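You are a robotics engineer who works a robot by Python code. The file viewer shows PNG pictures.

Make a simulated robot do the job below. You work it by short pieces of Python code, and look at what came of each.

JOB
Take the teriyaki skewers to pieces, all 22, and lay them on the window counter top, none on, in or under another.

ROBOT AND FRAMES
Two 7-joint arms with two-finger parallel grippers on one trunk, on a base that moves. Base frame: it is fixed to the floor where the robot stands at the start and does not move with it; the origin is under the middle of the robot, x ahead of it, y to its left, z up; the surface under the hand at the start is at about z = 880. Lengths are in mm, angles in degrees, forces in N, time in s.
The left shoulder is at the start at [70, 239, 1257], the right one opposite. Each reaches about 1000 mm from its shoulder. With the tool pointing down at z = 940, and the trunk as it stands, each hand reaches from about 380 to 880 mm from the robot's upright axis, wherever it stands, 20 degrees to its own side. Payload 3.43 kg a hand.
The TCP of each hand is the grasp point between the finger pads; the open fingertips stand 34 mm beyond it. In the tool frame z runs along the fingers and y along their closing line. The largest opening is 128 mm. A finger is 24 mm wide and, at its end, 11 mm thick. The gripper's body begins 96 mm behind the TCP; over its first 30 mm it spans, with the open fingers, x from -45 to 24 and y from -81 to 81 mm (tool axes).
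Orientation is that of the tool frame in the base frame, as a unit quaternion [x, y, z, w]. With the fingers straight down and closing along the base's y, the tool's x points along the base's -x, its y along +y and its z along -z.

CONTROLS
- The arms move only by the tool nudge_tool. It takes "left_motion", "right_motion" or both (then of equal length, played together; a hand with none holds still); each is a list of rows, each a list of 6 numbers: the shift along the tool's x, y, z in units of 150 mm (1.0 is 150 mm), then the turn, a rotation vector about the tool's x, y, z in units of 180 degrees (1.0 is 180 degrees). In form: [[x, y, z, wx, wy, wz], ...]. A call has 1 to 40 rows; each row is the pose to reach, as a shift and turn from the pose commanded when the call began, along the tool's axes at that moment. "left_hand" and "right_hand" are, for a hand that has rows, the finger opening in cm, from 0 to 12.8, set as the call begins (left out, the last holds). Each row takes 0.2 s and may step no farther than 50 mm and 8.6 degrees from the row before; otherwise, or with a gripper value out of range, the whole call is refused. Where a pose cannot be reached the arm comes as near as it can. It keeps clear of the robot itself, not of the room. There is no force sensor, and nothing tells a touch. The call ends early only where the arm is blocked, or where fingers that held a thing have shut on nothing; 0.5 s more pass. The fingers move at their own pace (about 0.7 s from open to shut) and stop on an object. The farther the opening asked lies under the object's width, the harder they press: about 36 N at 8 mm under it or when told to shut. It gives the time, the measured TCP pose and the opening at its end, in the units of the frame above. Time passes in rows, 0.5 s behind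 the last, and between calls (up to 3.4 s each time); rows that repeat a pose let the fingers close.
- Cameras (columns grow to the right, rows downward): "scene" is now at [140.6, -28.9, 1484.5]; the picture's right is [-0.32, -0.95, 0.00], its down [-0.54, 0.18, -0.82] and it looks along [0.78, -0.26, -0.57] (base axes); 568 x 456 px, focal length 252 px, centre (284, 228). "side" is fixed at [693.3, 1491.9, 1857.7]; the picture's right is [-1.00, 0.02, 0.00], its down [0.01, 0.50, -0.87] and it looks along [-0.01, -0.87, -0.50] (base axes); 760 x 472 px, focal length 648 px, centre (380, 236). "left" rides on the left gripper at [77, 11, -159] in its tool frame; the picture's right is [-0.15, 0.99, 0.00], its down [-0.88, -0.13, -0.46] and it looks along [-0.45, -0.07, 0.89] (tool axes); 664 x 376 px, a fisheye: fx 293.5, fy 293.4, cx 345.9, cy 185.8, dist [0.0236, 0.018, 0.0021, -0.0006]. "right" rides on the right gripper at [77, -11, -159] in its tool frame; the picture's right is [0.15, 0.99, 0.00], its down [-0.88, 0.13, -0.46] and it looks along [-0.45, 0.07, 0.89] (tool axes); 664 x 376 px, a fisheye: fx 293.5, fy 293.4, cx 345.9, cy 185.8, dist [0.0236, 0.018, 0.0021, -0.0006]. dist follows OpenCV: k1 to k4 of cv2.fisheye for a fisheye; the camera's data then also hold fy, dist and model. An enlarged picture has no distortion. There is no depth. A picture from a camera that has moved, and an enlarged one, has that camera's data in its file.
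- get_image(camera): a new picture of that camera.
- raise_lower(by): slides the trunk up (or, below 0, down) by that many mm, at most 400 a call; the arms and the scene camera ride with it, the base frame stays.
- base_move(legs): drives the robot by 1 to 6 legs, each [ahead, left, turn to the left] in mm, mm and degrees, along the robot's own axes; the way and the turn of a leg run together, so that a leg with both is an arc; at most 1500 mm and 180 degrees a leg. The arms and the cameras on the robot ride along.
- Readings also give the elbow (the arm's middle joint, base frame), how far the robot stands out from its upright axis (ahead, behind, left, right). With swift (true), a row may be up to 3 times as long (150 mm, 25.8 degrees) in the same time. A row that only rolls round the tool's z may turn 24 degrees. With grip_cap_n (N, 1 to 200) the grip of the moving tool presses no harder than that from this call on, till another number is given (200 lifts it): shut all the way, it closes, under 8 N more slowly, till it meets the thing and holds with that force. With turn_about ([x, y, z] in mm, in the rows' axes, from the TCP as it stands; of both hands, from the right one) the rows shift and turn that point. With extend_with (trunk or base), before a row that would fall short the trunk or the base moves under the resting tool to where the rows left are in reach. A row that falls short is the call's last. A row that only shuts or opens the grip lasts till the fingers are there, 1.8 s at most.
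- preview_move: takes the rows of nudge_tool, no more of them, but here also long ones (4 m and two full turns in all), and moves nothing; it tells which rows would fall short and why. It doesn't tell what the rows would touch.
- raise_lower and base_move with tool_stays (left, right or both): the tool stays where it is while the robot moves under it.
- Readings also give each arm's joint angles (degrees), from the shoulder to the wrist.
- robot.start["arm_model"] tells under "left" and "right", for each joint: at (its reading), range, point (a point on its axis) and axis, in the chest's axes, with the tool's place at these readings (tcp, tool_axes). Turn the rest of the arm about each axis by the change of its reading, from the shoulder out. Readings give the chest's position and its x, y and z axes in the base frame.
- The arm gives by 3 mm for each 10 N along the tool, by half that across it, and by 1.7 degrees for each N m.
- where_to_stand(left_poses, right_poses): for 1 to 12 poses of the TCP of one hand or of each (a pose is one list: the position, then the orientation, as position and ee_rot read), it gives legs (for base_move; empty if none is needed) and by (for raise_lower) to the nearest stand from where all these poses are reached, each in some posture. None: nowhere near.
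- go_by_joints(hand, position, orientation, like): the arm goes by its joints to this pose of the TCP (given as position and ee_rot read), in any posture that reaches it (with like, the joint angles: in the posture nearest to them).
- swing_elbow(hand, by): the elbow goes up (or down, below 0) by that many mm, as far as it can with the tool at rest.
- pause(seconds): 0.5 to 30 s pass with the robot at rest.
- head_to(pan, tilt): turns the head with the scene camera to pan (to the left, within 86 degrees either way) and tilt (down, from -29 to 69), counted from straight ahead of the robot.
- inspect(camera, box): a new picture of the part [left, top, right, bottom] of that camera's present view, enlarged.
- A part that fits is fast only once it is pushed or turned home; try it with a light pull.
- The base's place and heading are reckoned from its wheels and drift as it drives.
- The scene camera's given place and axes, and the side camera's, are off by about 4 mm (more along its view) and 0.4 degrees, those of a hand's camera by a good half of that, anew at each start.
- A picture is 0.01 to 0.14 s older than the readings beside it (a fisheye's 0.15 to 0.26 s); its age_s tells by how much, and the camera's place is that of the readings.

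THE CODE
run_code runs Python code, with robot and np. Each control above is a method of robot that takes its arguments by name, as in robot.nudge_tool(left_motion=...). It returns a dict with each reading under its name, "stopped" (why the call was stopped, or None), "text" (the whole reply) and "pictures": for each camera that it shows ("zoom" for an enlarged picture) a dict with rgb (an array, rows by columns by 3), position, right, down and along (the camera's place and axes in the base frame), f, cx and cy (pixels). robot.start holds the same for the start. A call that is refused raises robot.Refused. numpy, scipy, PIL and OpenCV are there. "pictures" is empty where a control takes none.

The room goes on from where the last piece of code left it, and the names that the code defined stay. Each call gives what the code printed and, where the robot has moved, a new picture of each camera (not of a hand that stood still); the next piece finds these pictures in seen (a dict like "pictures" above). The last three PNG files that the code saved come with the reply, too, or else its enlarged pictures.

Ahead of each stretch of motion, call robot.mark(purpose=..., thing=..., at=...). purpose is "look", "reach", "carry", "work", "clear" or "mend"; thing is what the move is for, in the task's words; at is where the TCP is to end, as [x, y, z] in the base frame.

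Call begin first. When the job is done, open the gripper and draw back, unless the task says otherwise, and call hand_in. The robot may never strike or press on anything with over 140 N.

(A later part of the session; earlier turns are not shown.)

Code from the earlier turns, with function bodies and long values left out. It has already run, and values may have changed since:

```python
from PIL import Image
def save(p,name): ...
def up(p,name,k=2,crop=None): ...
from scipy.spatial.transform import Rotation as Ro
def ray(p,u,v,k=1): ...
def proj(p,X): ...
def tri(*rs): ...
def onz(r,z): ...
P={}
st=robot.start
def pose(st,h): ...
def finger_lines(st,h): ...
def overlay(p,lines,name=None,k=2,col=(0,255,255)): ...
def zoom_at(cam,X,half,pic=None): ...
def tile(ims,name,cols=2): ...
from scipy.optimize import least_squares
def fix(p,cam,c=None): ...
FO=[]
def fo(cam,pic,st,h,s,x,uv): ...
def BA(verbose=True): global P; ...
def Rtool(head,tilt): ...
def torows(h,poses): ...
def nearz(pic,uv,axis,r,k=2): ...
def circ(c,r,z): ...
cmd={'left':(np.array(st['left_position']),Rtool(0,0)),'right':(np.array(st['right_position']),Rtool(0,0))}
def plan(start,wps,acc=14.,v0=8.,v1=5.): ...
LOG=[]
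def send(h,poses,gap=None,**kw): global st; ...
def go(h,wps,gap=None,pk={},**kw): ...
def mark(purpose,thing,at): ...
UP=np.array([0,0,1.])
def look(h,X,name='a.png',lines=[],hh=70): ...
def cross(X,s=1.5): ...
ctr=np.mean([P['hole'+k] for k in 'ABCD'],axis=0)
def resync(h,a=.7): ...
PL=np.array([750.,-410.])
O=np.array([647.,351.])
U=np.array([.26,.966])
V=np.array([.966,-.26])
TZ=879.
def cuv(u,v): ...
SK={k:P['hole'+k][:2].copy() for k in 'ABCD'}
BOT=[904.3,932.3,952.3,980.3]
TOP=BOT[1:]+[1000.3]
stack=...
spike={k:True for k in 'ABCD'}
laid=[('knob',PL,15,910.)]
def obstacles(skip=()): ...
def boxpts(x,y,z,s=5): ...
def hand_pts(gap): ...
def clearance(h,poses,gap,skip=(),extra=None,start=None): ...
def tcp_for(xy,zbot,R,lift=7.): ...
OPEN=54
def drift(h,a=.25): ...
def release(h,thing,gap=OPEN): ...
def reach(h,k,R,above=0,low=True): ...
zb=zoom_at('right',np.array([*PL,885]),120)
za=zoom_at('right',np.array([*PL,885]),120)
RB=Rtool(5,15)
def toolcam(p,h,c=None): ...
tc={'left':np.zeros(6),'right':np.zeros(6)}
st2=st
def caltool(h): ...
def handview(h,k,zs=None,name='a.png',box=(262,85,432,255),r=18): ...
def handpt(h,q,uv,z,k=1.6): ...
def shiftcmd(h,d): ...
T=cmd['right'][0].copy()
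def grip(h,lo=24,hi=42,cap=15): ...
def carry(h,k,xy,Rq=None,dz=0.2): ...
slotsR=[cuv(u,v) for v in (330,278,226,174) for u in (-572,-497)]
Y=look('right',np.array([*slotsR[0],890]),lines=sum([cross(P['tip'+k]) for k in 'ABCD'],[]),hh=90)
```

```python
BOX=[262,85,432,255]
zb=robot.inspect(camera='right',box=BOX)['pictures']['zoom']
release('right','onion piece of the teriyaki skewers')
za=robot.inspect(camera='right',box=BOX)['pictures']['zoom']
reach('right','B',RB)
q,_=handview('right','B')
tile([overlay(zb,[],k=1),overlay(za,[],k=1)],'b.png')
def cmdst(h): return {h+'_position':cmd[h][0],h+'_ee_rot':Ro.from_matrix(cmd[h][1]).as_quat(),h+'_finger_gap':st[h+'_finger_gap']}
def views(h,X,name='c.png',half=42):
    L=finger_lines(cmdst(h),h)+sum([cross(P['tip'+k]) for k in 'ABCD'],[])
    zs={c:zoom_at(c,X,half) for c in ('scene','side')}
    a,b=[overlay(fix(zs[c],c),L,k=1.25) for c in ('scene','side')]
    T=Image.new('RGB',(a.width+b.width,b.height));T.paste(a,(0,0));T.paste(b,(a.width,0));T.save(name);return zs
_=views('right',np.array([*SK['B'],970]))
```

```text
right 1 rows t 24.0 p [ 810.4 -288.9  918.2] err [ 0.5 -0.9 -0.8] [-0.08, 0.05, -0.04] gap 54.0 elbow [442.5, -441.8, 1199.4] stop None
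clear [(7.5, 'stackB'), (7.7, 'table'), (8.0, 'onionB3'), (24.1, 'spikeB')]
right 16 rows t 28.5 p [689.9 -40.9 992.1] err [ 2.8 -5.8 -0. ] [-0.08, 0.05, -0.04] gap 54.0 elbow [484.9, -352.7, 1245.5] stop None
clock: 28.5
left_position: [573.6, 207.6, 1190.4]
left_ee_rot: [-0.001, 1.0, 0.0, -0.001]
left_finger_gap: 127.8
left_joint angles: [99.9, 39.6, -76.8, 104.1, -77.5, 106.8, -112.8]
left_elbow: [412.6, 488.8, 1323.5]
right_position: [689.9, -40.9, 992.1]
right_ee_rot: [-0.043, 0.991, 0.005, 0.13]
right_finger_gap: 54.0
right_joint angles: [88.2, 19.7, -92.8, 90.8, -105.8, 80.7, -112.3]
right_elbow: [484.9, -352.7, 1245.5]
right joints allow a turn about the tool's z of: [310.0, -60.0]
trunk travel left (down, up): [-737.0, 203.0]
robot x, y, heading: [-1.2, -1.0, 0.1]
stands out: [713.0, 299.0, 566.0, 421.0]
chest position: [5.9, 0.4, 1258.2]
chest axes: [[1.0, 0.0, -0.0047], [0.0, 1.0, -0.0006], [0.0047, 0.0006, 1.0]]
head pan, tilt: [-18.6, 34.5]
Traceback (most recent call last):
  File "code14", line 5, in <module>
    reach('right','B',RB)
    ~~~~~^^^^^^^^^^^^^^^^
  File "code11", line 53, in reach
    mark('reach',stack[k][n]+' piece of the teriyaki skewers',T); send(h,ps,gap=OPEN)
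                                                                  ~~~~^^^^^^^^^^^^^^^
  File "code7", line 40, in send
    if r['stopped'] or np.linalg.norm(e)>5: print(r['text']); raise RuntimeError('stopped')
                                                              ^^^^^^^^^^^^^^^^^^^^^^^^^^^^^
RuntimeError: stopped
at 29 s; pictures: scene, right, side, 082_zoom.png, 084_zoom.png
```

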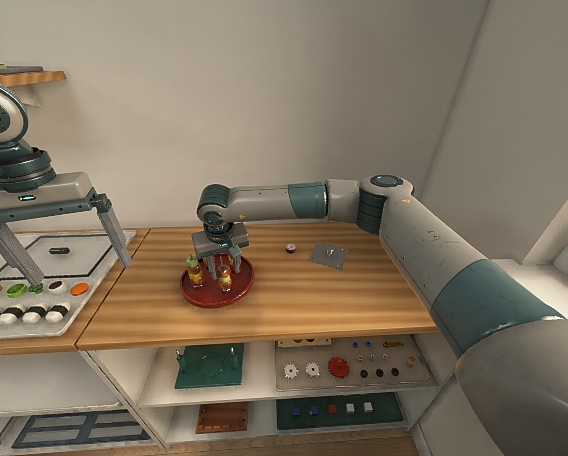

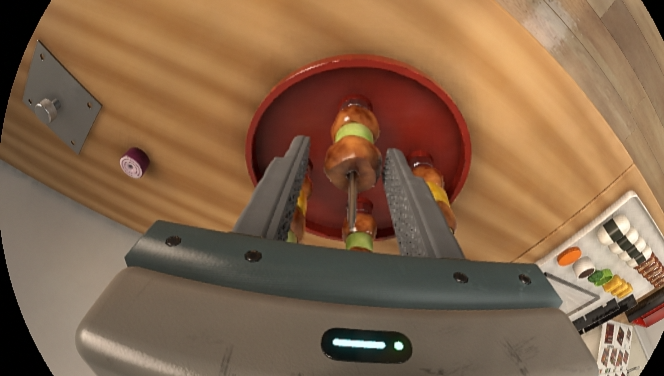

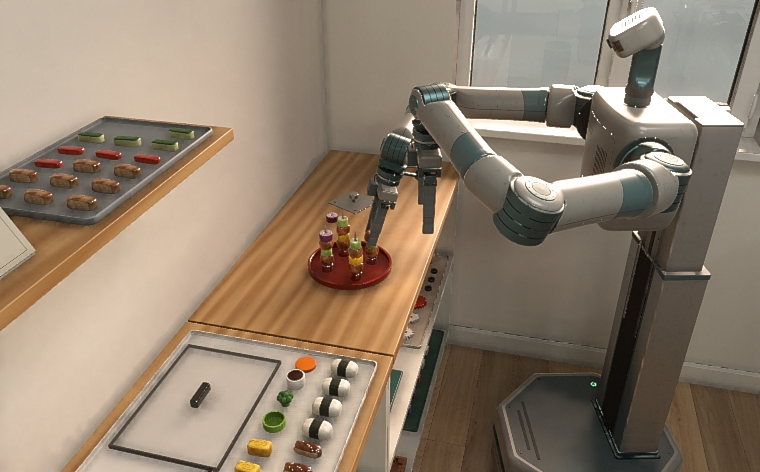

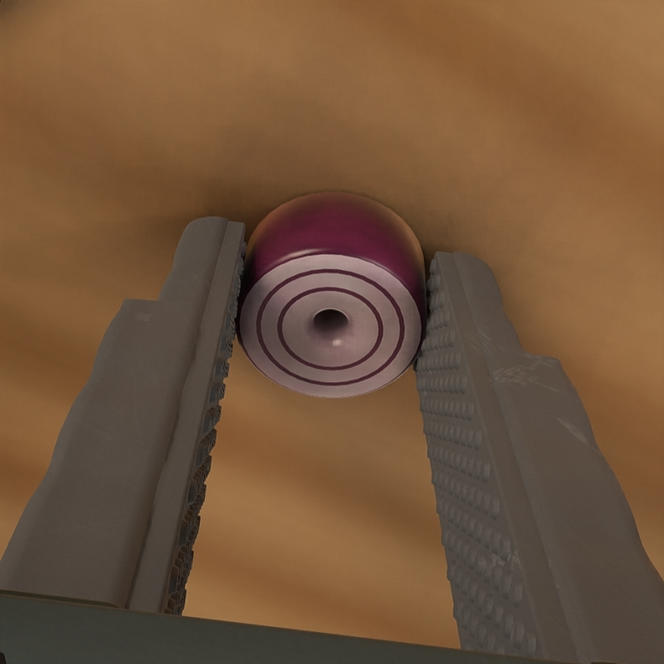

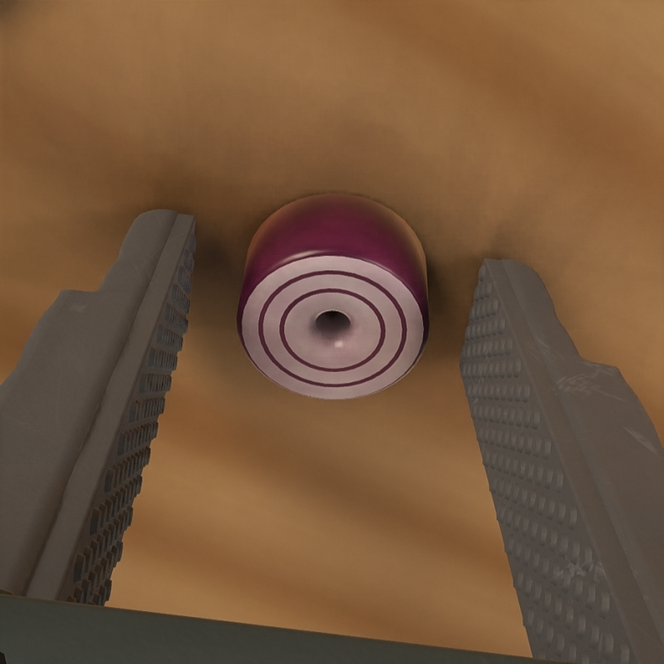

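```python
q,_=handview('right','B')
def cmdst(h): return {h+'_position':cmd[h][0],h+'_ee_rot':Ro.from_matrix(cmd[h][1]).as_quat(),h+'_finger_gap':st[h+'_finger_gap']}
def views(h,X,name='c.png',half=42):
    L=finger_lines(cmdst(h),h)+sum([cross(P['tip'+k]) for k in 'ABCD'],[])
    zs={c:zoom_at(c,X,half) for c in ('scene','side')}
    a,b=[overlay(fix(zs[c],c),L,k=1.25) for c in ('scene','side')]
    T=Image.new('RGB',(a.width+b.width,b.height));T.paste(a,(0,0));T.paste(b,(a.width,0));T.save(name);return zs
_=views('right',np.array([*SK['B'],970]))
for i in range(4):
    z=robot.get_image(camera='right')['pictures']['right']; p,R=cmd['right']; print(z['position']-R@np.array([77,-11,-159])-p, z['age_s'])
```

```text
[ 4.3 -4.4 -0.4] 0.191
[ 4.3 -4.4 -0.4] 0.191
[ 4.3 -4.4 -0.4] 0.191
[ 4.3 -4.4 -0.4] 0.191
at 29 s; pictures: a.png, c.png
```

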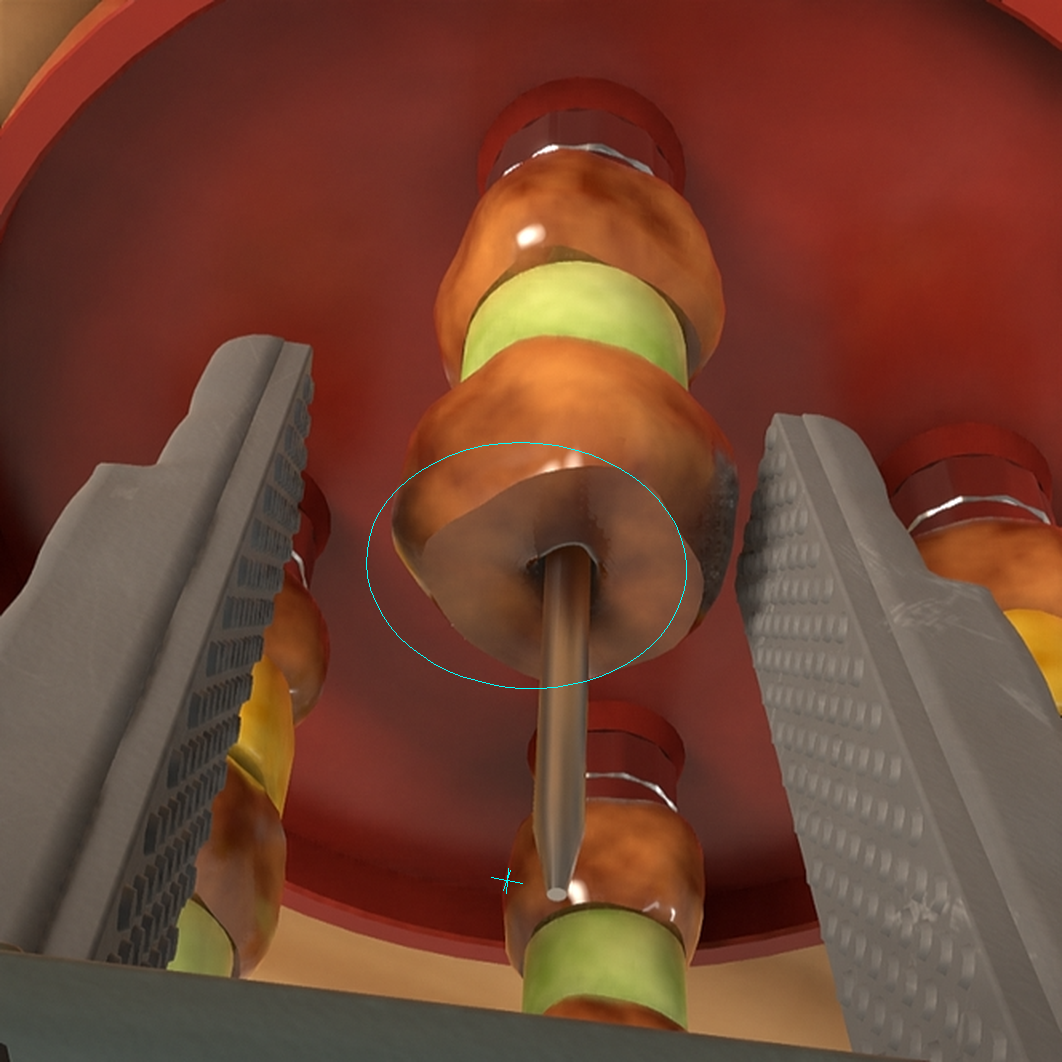

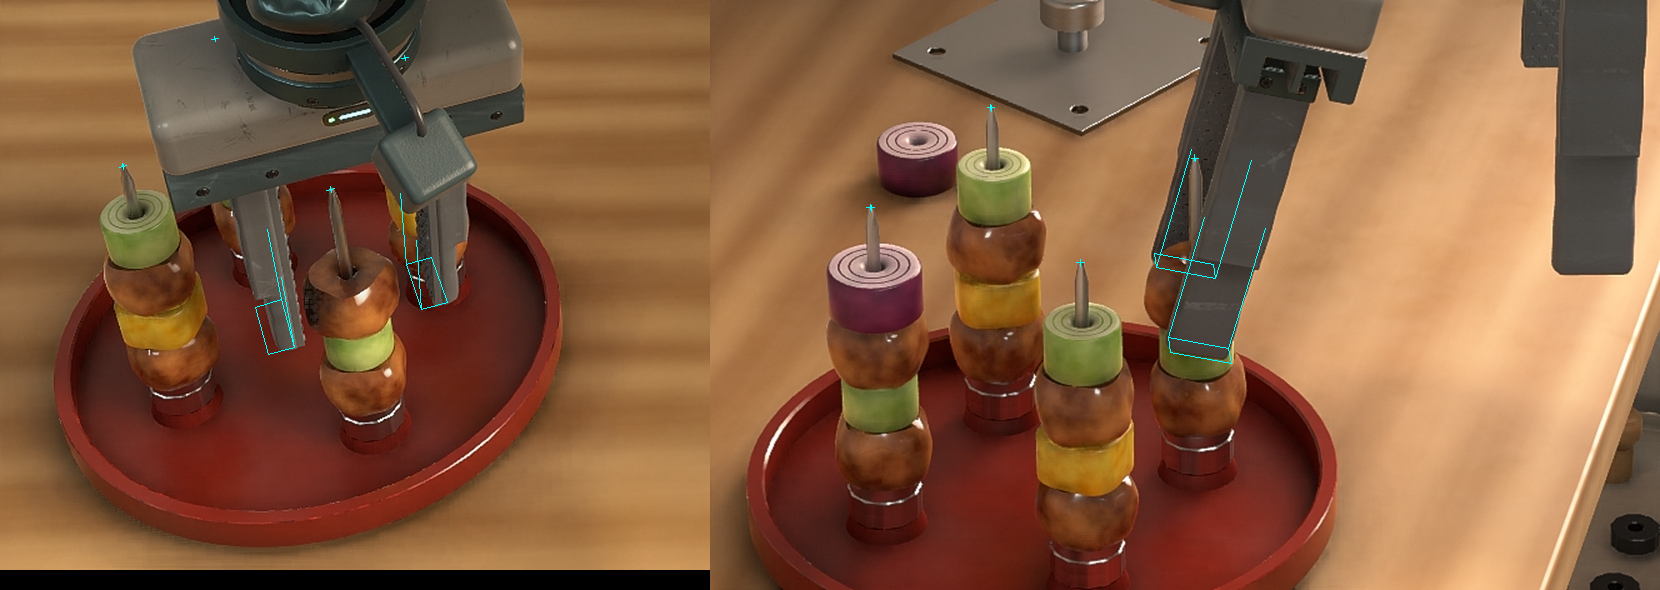

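```python
T=cmd['right'][0].copy(); shiftcmd('right',[0.5,-2.9,0])
def send(h,poses,gap=None,**kw):
    global st
    a={h+'_motion':torows(h,poses)}
    if gap is not None: a[h+'_hand']=gap/10
    r=robot.nudge_tool(**a,**kw); st=r; cmd[h]=poses[-1]
    p,R=pose(r,h); e=p-poses[-1][0]; er=np.degrees(Ro.from_matrix(R@poses[-1][1].T).as_rotvec())
    LOG.append((h,e,er))
    print(h,len(poses),'rows t',r['clock'],'p',p,'err',e,np.round(er,2).tolist(),'gap',r[h+'_finger_gap'],'elbow',r[h+'_elbow'],'stop',r['stopped'])
    if r['stopped'] or np.linalg.norm(e)>8: print(r['text']); raise RuntimeError('stopped')
    return r
send('right',[(T,RB)],gap=48)
q,i1=handview('right','B',name=None)
grip('right')
q,i2=handview('right','B',name=None)
nm=carry('right','B',slotsR[1])
release('right',nm+' piece of the teriyaki skewers')
reach('right','B',RB)
q,i3=handview('right','B',r=15,name=None)
tile([i.resize((560,560)) for i in (i1,i2,i3)],'a.png',3)
_=views('right',np.array([*SK['B'],970]))
```

```text
right 1 rows t 30.1 p [689.8 -35.3 993.1] err [ 2.7 -0.2  1. ] [-0.21, 0.16, 0.06] gap 47.3 elbow [485.0, -353.7, 1244.2] stop None
right 1 rows t 31.1 p [689.6 -35.2 993.1] err [ 2.5 -0.1  1. ] [0.14, 0.29, -0.01] gap 36.6 elbow [485.0, -353.7, 1244.2] stop None
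clear [(0.2, 'table'), (19.1, 'onionB3'), (35.3, 'spikeC'), (38.9, 'stackA')] [(4.1, 'table'), (14.1, 'onionB3'), (42.9, 'stackC'), (50.6, 'tray')]
right 17 rows t 35.1 p [ 830.4 -217.6  921. ] err [ 1.  -2.1  2. ] [-0.21, 0.04, 0.06] gap 36.5 elbow [468.4, -382.4, 1197.5] stop None
right 1 rows t 35.6 p [ 828.5 -217.   921. ] err [-0.9 -1.5  2. ] [-0.11, 0.05, 0.19] gap 53.6 elbow [468.4, -382.4, 1197.5] stop None
clear [(7.5, 'stackB'), (7.6, 'table'), (8.0, 'chickenB2'), (15.8, 'onionB3')]
right 16 rows t 39.3 p [689.4 -35.7 971.5] err [ 2.3 -0.6 -0.6] [-0.09, 0.05, 0.07] gap 53.6 elbow [485.4, -348.1, 1234.9] stop None
at 39 s; pictures: scene, right, side, a.png, c.png
```

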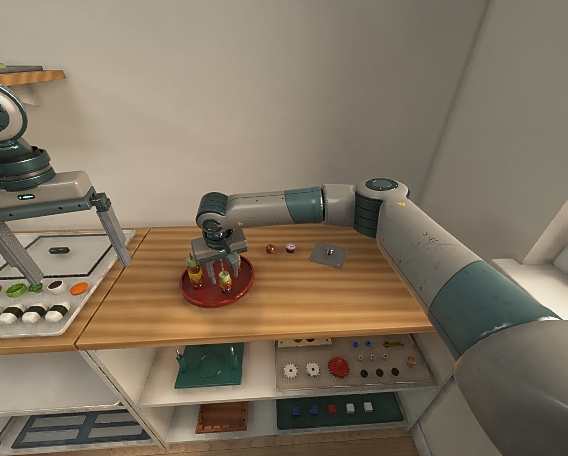

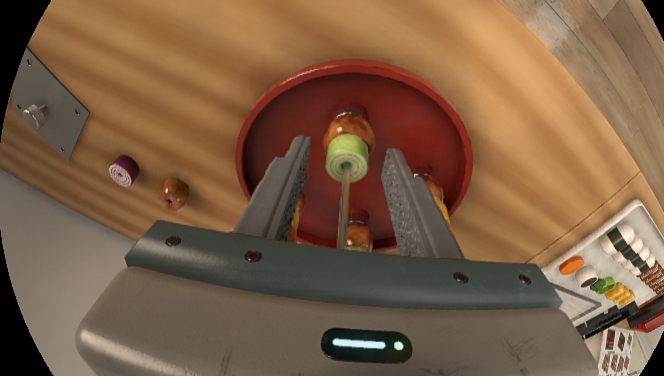

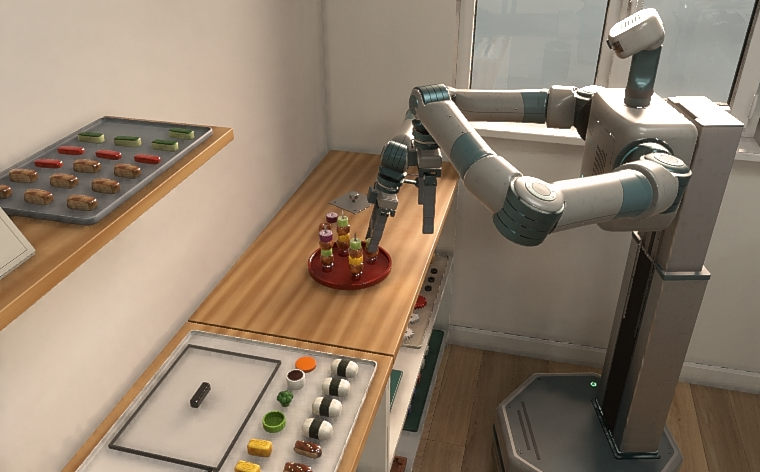

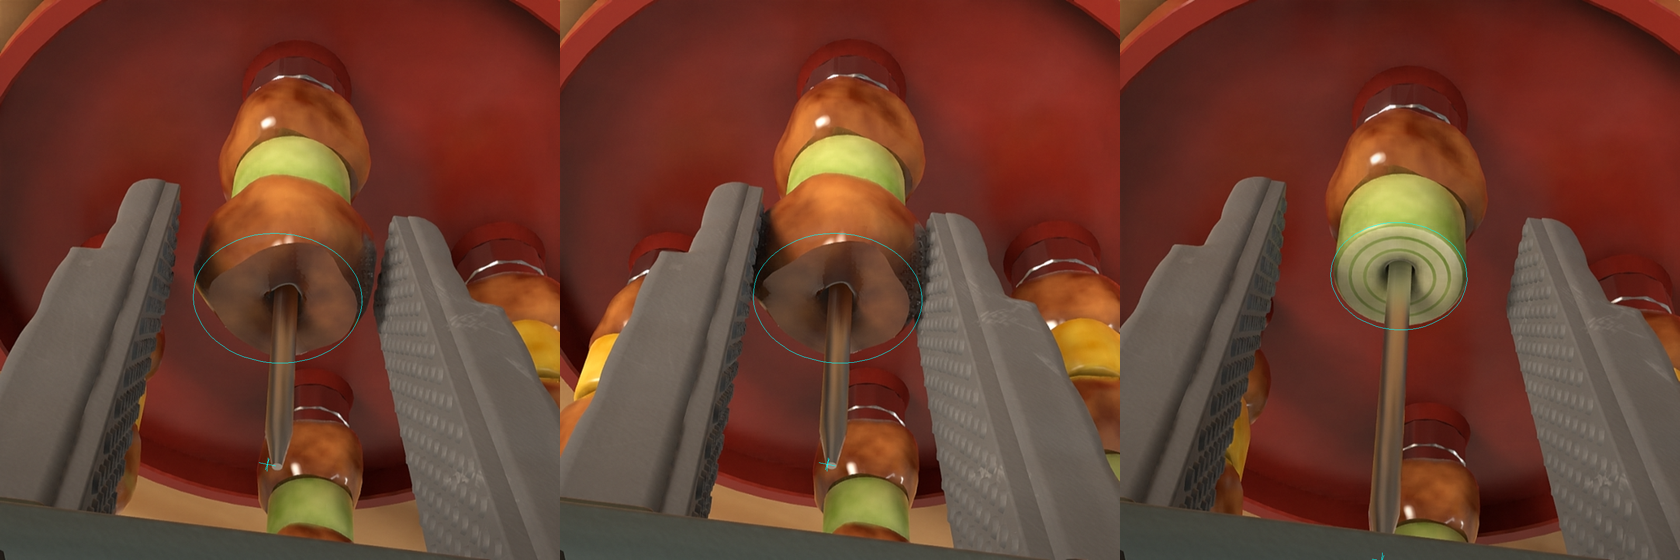

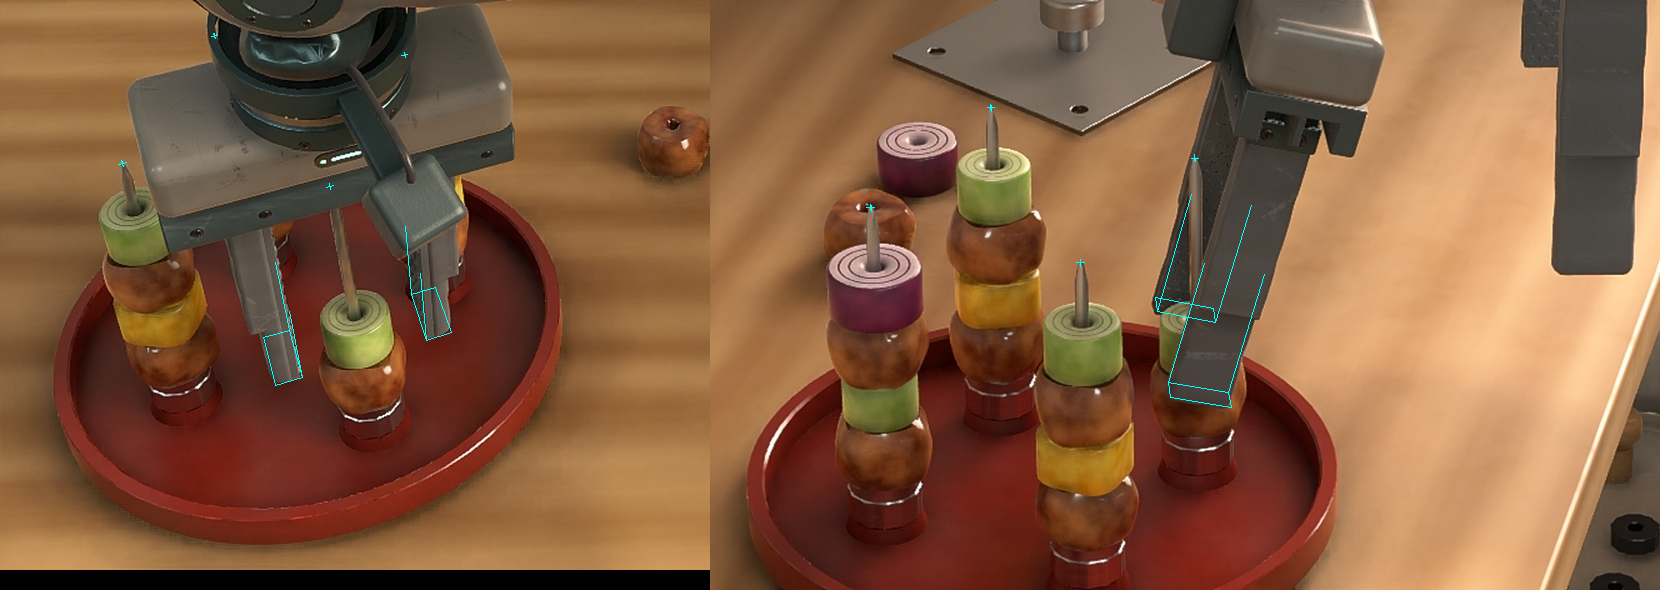

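```python
def take(h,k,xy,Rq=None):
    grip(h); nm=carry(h,k,xy,Rq); release(h,nm+' piece of the teriyaki skewers')
def check(h,k,r=18):
    q,i=handview(h,k,r=r,name=None); i.resize((664,664),Image.LANCZOS).save('a.png'); views(h,np.array([*SK[k],960])); return q
take('right','B',slotsR[2])
reach('right','B',RB)
q=check('right','B')
```

```text
right 1 rows t 41.3 p [689.8 -35.9 971.5] err [ 2.7 -0.8 -0.6] [-0.23, 0.27, 0.17] gap 26.2 elbow [485.4, -348.1, 1234.9] stop None
clear [(0.2, 'table'), (14.1, 'onionB3'), (42.9, 'stackA'), (47.6, 'stackC')] [(4.1, 'table'), (17.8, 'onionB3'), (44.1, 'chickenB2'), (72.8, 'knob')]
right 18 rows t 45.8 p [ 761.1 -272.7  918.6] err [ 1.4  1.8 -0.4] [-0.17, -0.07, -0.17] gap 26.2 elbow [425.5, -473.2, 1203.3] stop None
right 1 rows t 46.4 p [ 761.4 -272.5  918.4] err [ 1.7  2.  -0.6] [-0.18, 0.05, -0.17] gap 54.3 elbow [425.5, -473.2, 1203.3] stop None
clear [(7.5, 'stackB'), (7.7, 'table'), (8.0, 'leekB1'), (10.2, 'tray')]
right 17 rows t 50.8 p [689.3 -34.9 945.1] err [2.2 0.2 1. ] [-0.18, 0.05, -0.17] gap 54.3 elbow [484.1, -346.3, 1218.2] stop None
at 51 s; pictures: scene, right, side, a.png, c.png
```

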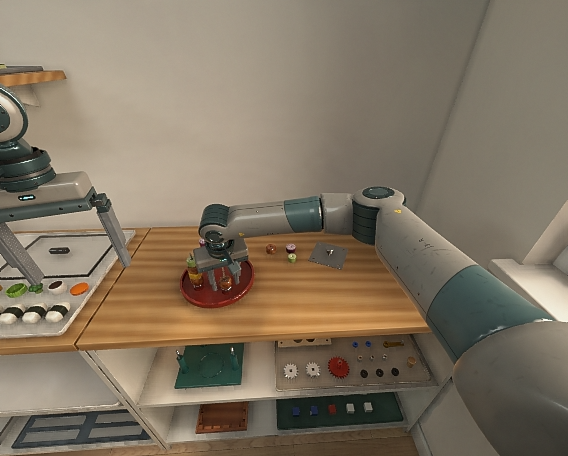

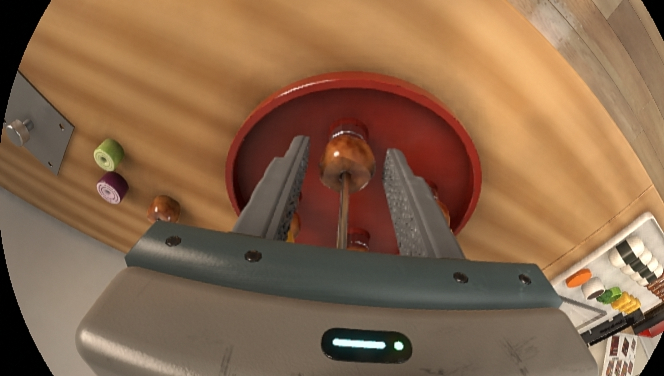

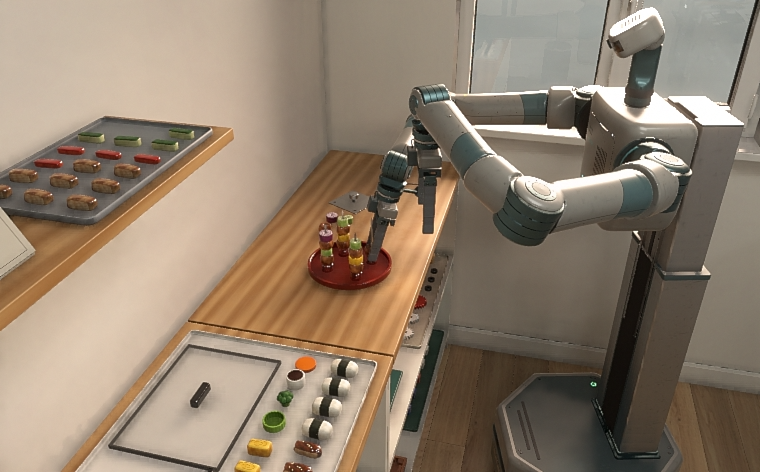

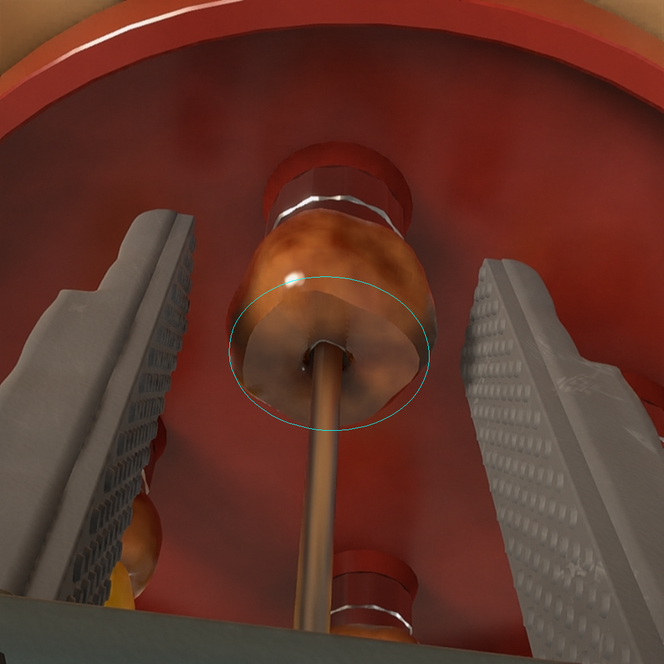

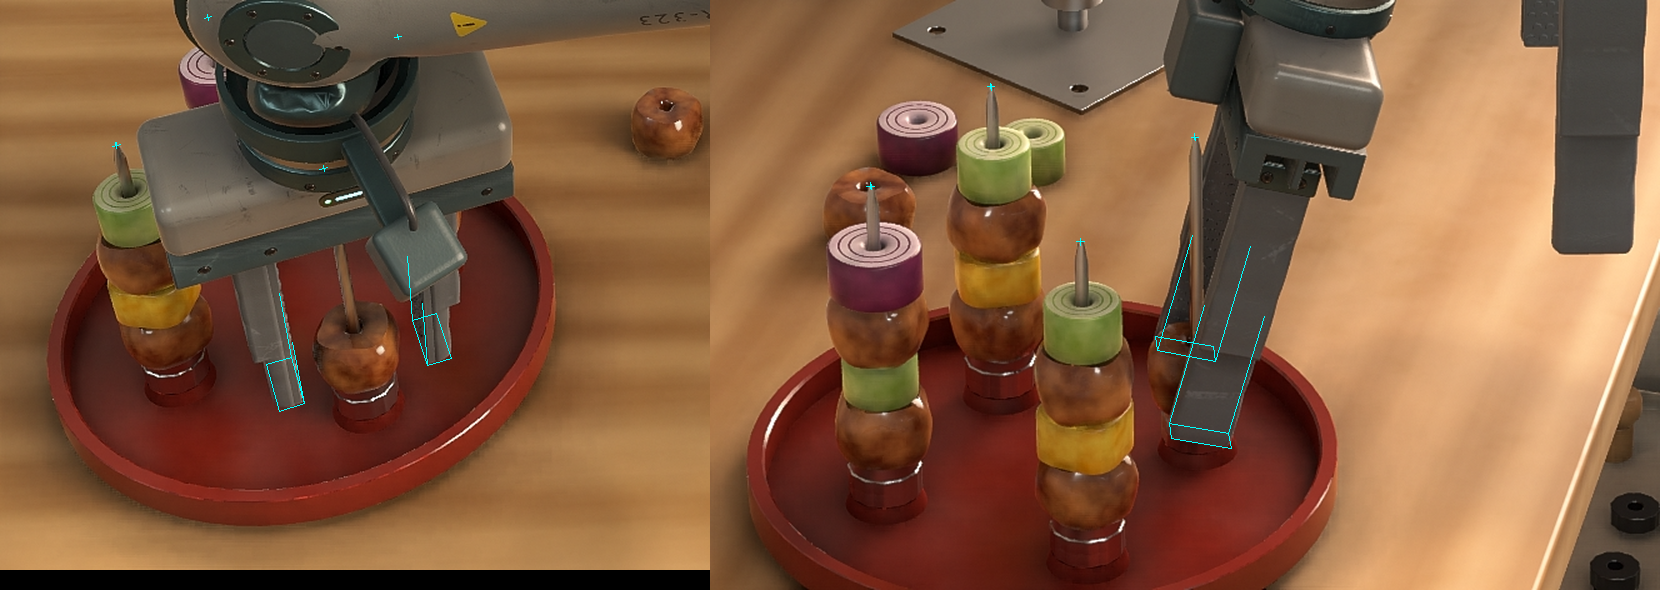

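```python
take('right','B',slotsR[3])
X=np.array([*SK['B'],903])
za=zoom_at('scene',X,14);zb=zoom_at('side',X,18);zc=zoom_at('right',X,40)
up(za,'a.png',1.5);up(zb,'b.png',1.5);up(zc,'c.png',1.3)
```

```text
right 1 rows t 52.2 p [689.8 -35.2 944.8] err [ 2.7 -0.1  0.7] [-0.19, 0.27, -0.17] gap 36.5 elbow [484.1, -346.3, 1218.2] stop None
clear [(0.2, 'table'), (14.1, 'chickenB2'), (19.1, 'leekB1'), (30.7, 'stackC')] [(4.1, 'table'), (14.1, 'leekB1'), (17.8, 'chickenB2'), (28.1, 'tray')]
right 18 rows t 56.3 p [ 781.4 -203.7  918.1] err [ 2.2 -1.7 -0.9] [-0.28, -0.09, -0.18] gap 36.5 elbow [455.6, -417.8, 1201.5] stop None
right 1 rows t 56.8 p [ 782.7 -203.9  919. ] err [ 3.5 -1.9 -0. ] [-0.29, 0.04, -0.18] gap 53.6 elbow [455.8, -418.0, 1201.8] stop None
at 57 s; pictures: scene, right, side, a.png, b.png, c.png
```

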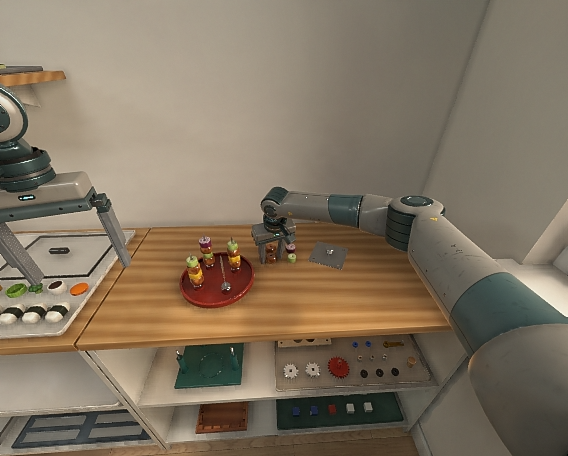

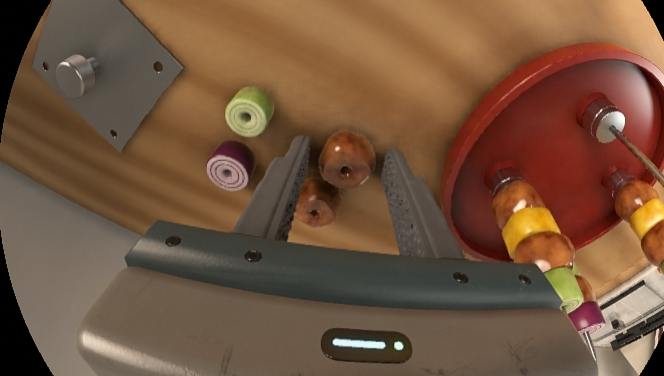

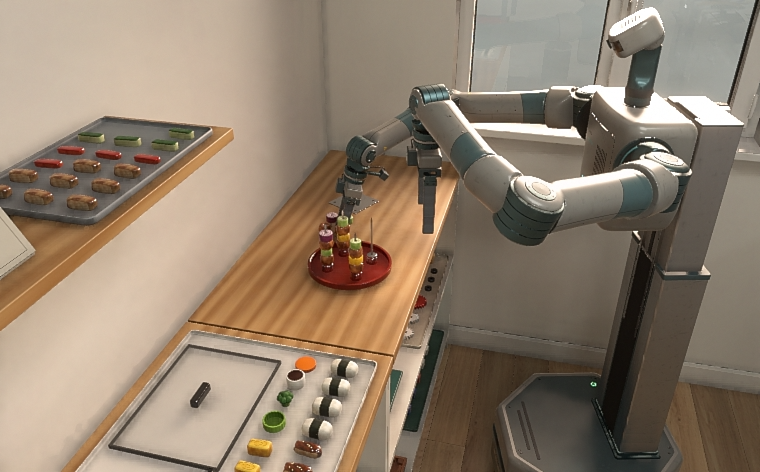

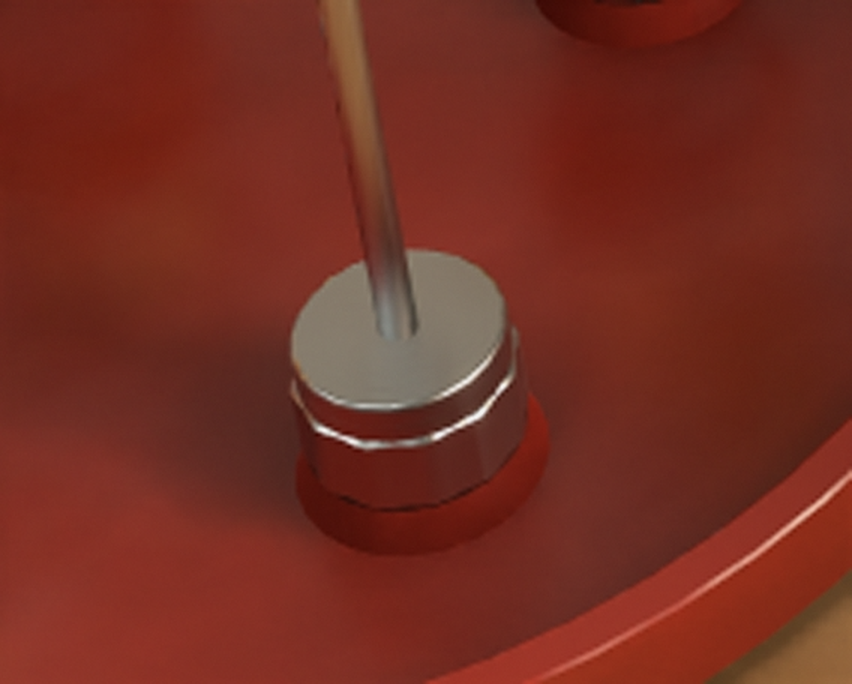

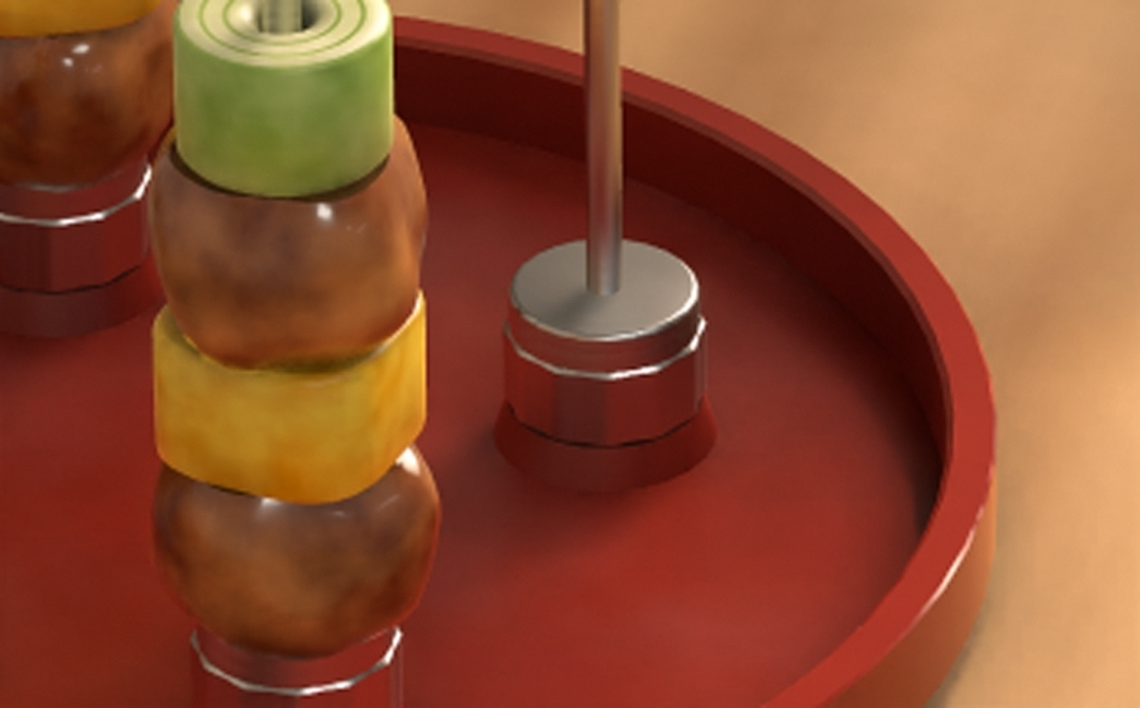

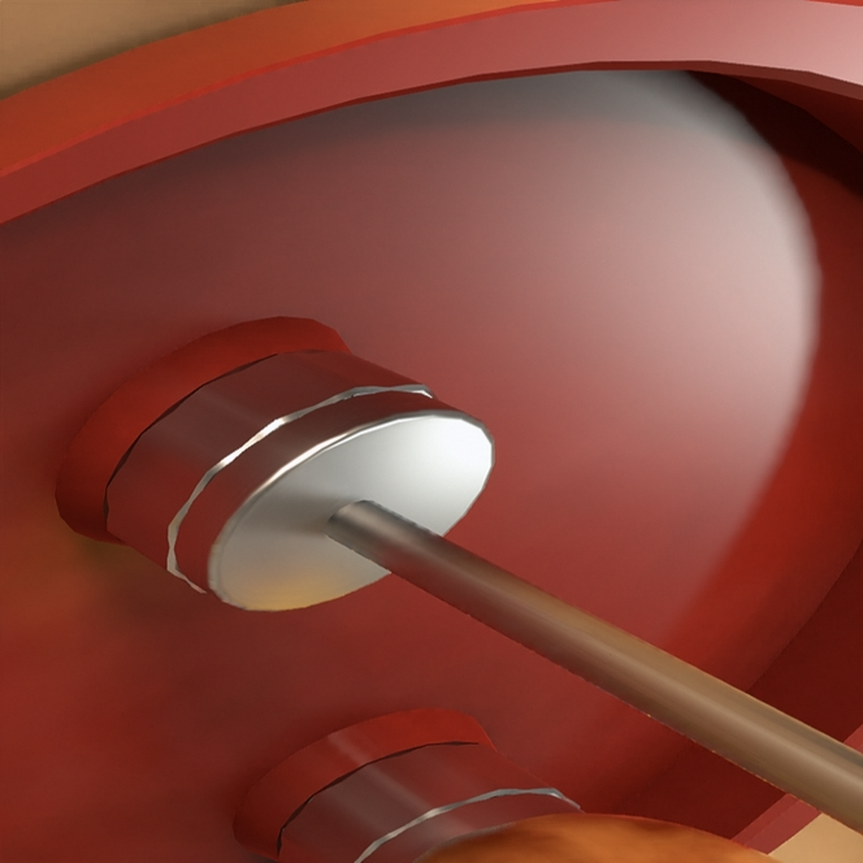

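```python
print(tri(ray(fix(za,'scene'),399,329,1.5),ray(fix(zb,'side'),604,287,1.5)))
fb=fix(zb,'side')
print([round(nearz(fb,uv,SK['B'],r,1.5),1) for uv,r in [((604,287),0),((604,338),13),((606,378),14),((606,446),14.3),((606,491),15.7)]])
BOT=[907.3,933.8,953.8,980.3];TOP=BOT[1:]+[1000.3]
shiftcmd('right',[0.8,0,0])
RC=Rtool(0,15)
reach('right','C',RC)
q=check('right','C',14.5)
```

```text
(array([694. , -34.6, 908.2]), [array([-0.1,  0. , -0.1]), array([ 0.1, -0. ,  0.1])])
[np.float64(908.4), np.float64(908.1), np.float64(902.1), np.float64(891.0), np.float64(884.4)]
clear [(7.5, 'stackC'), (7.5, 'table'), (7.9, 'chickenB0'), (16.0, 'leekB1')]
right 12 rows t 59.8 p [ 764.9  -79.2 1022.4] err [-1.6 -2.2  2.3] [-0.11, 0.18, -0.01] gap 53.6 elbow [487.4, -341.7, 1263.3] stop None
at 60 s; pictures: scene, right, side, a.png, c.png
```

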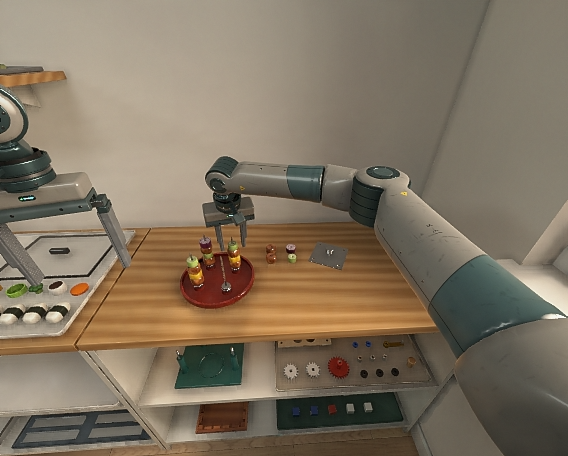

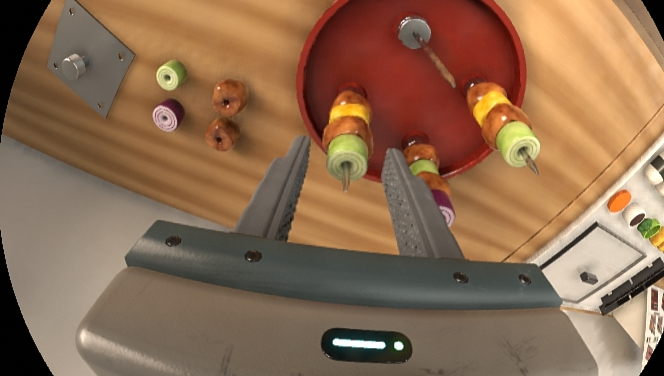

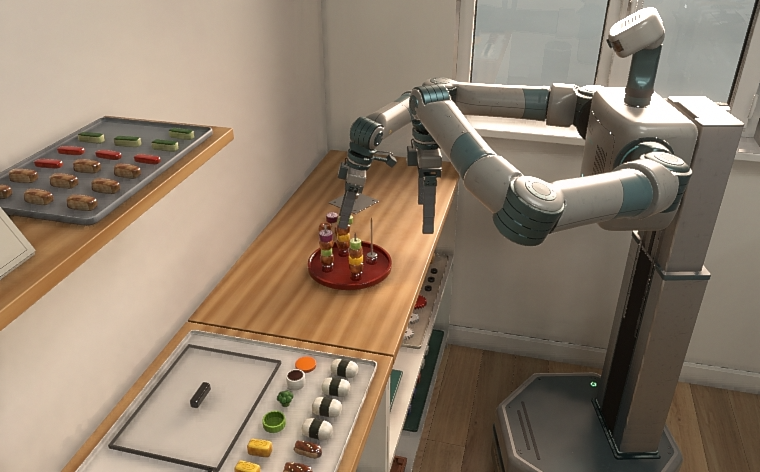

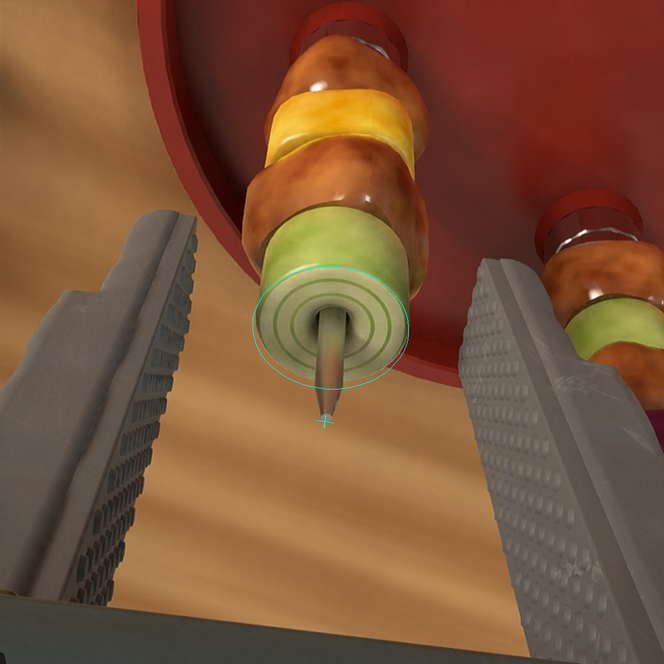

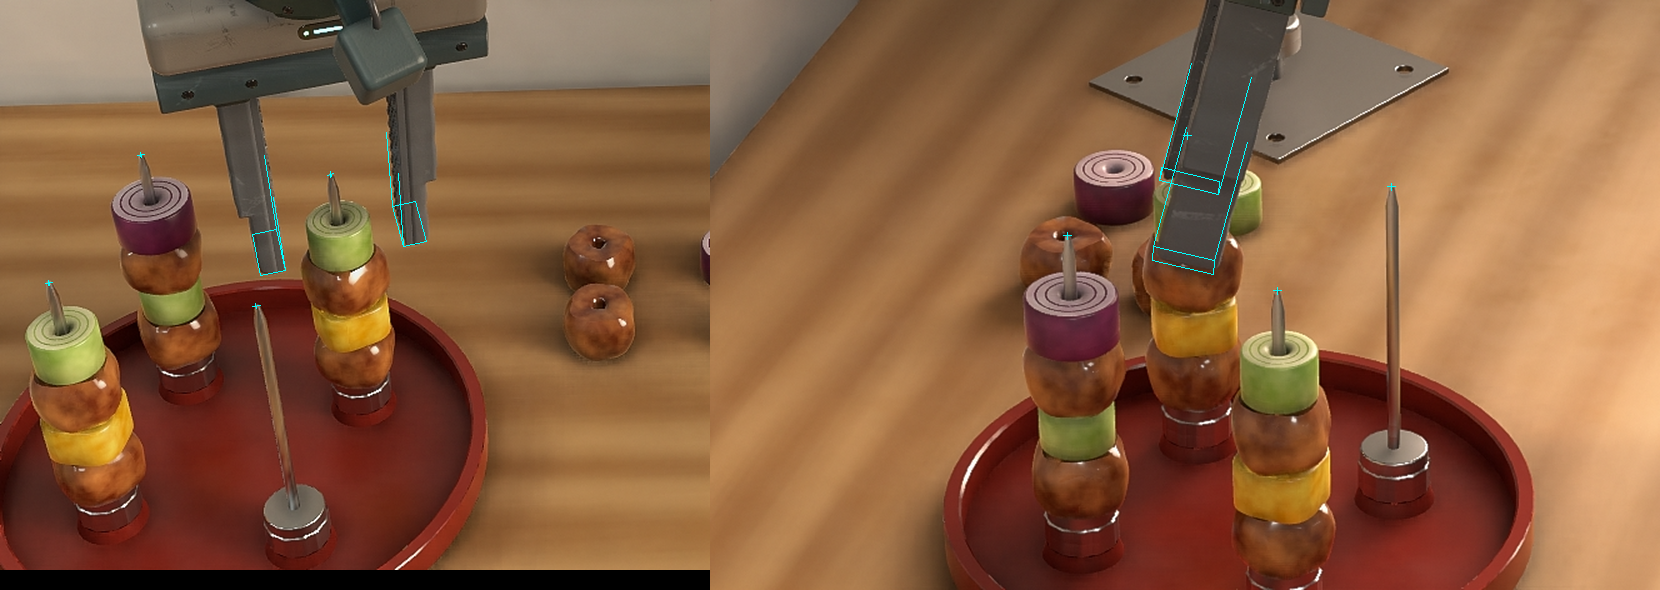

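```python
BOT=[908.2,934.2,954.2,980.3];TOP=BOT[1:]+[1000.3]
take('right','C',slotsR[4])
reach('right','C',RC)
q=check('right','C')
```

```text
right 1 rows t 61.5 p [ 766.4  -77.3 1022.6] err [-0.1 -0.3  2.5] [-0.23, 0.07, -0.03] gap 27.4 elbow [487.9, -338.4, 1261.2] stop None
clear [(0.2, 'table'), (14.1, 'leekB1'), (47.1, 'chickenB0'), (53.3, 'stackD')] [(4.1, 'table'), (20.4, 'leekB1'), (41.3, 'chickenB0'), (68.3, 'onionB3')]
right 15 rows t 64.9 p [ 709.2 -260.1  920.4] err [-0.2  0.2  1.4] [-0.1, 0.07, -0.13] gap 27.4 elbow [411.6, -499.2, 1207.1] stop None
right 1 rows t 65.8 p [ 709.2 -259.2  919.8] err [-0.2  1.1  0.8] [-0.1, 0.18, -0.13] gap 54.2 elbow [409.7, -496.5, 1207.9] stop None
clear [(7.5, 'stackC'), (7.7, 'table'), (8.0, 'leekC3'), (20.4, 'leekB1')]
right 14 rows t 69.2 p [768.2 -77.4 992.1] err [ 1.7 -0.4 -1.9] [-0.1, 0.18, -0.13] gap 54.2 elbow [490.5, -336.9, 1247.7] stop None
at 69 s; pictures: scene, right, side, a.png, c.png
```

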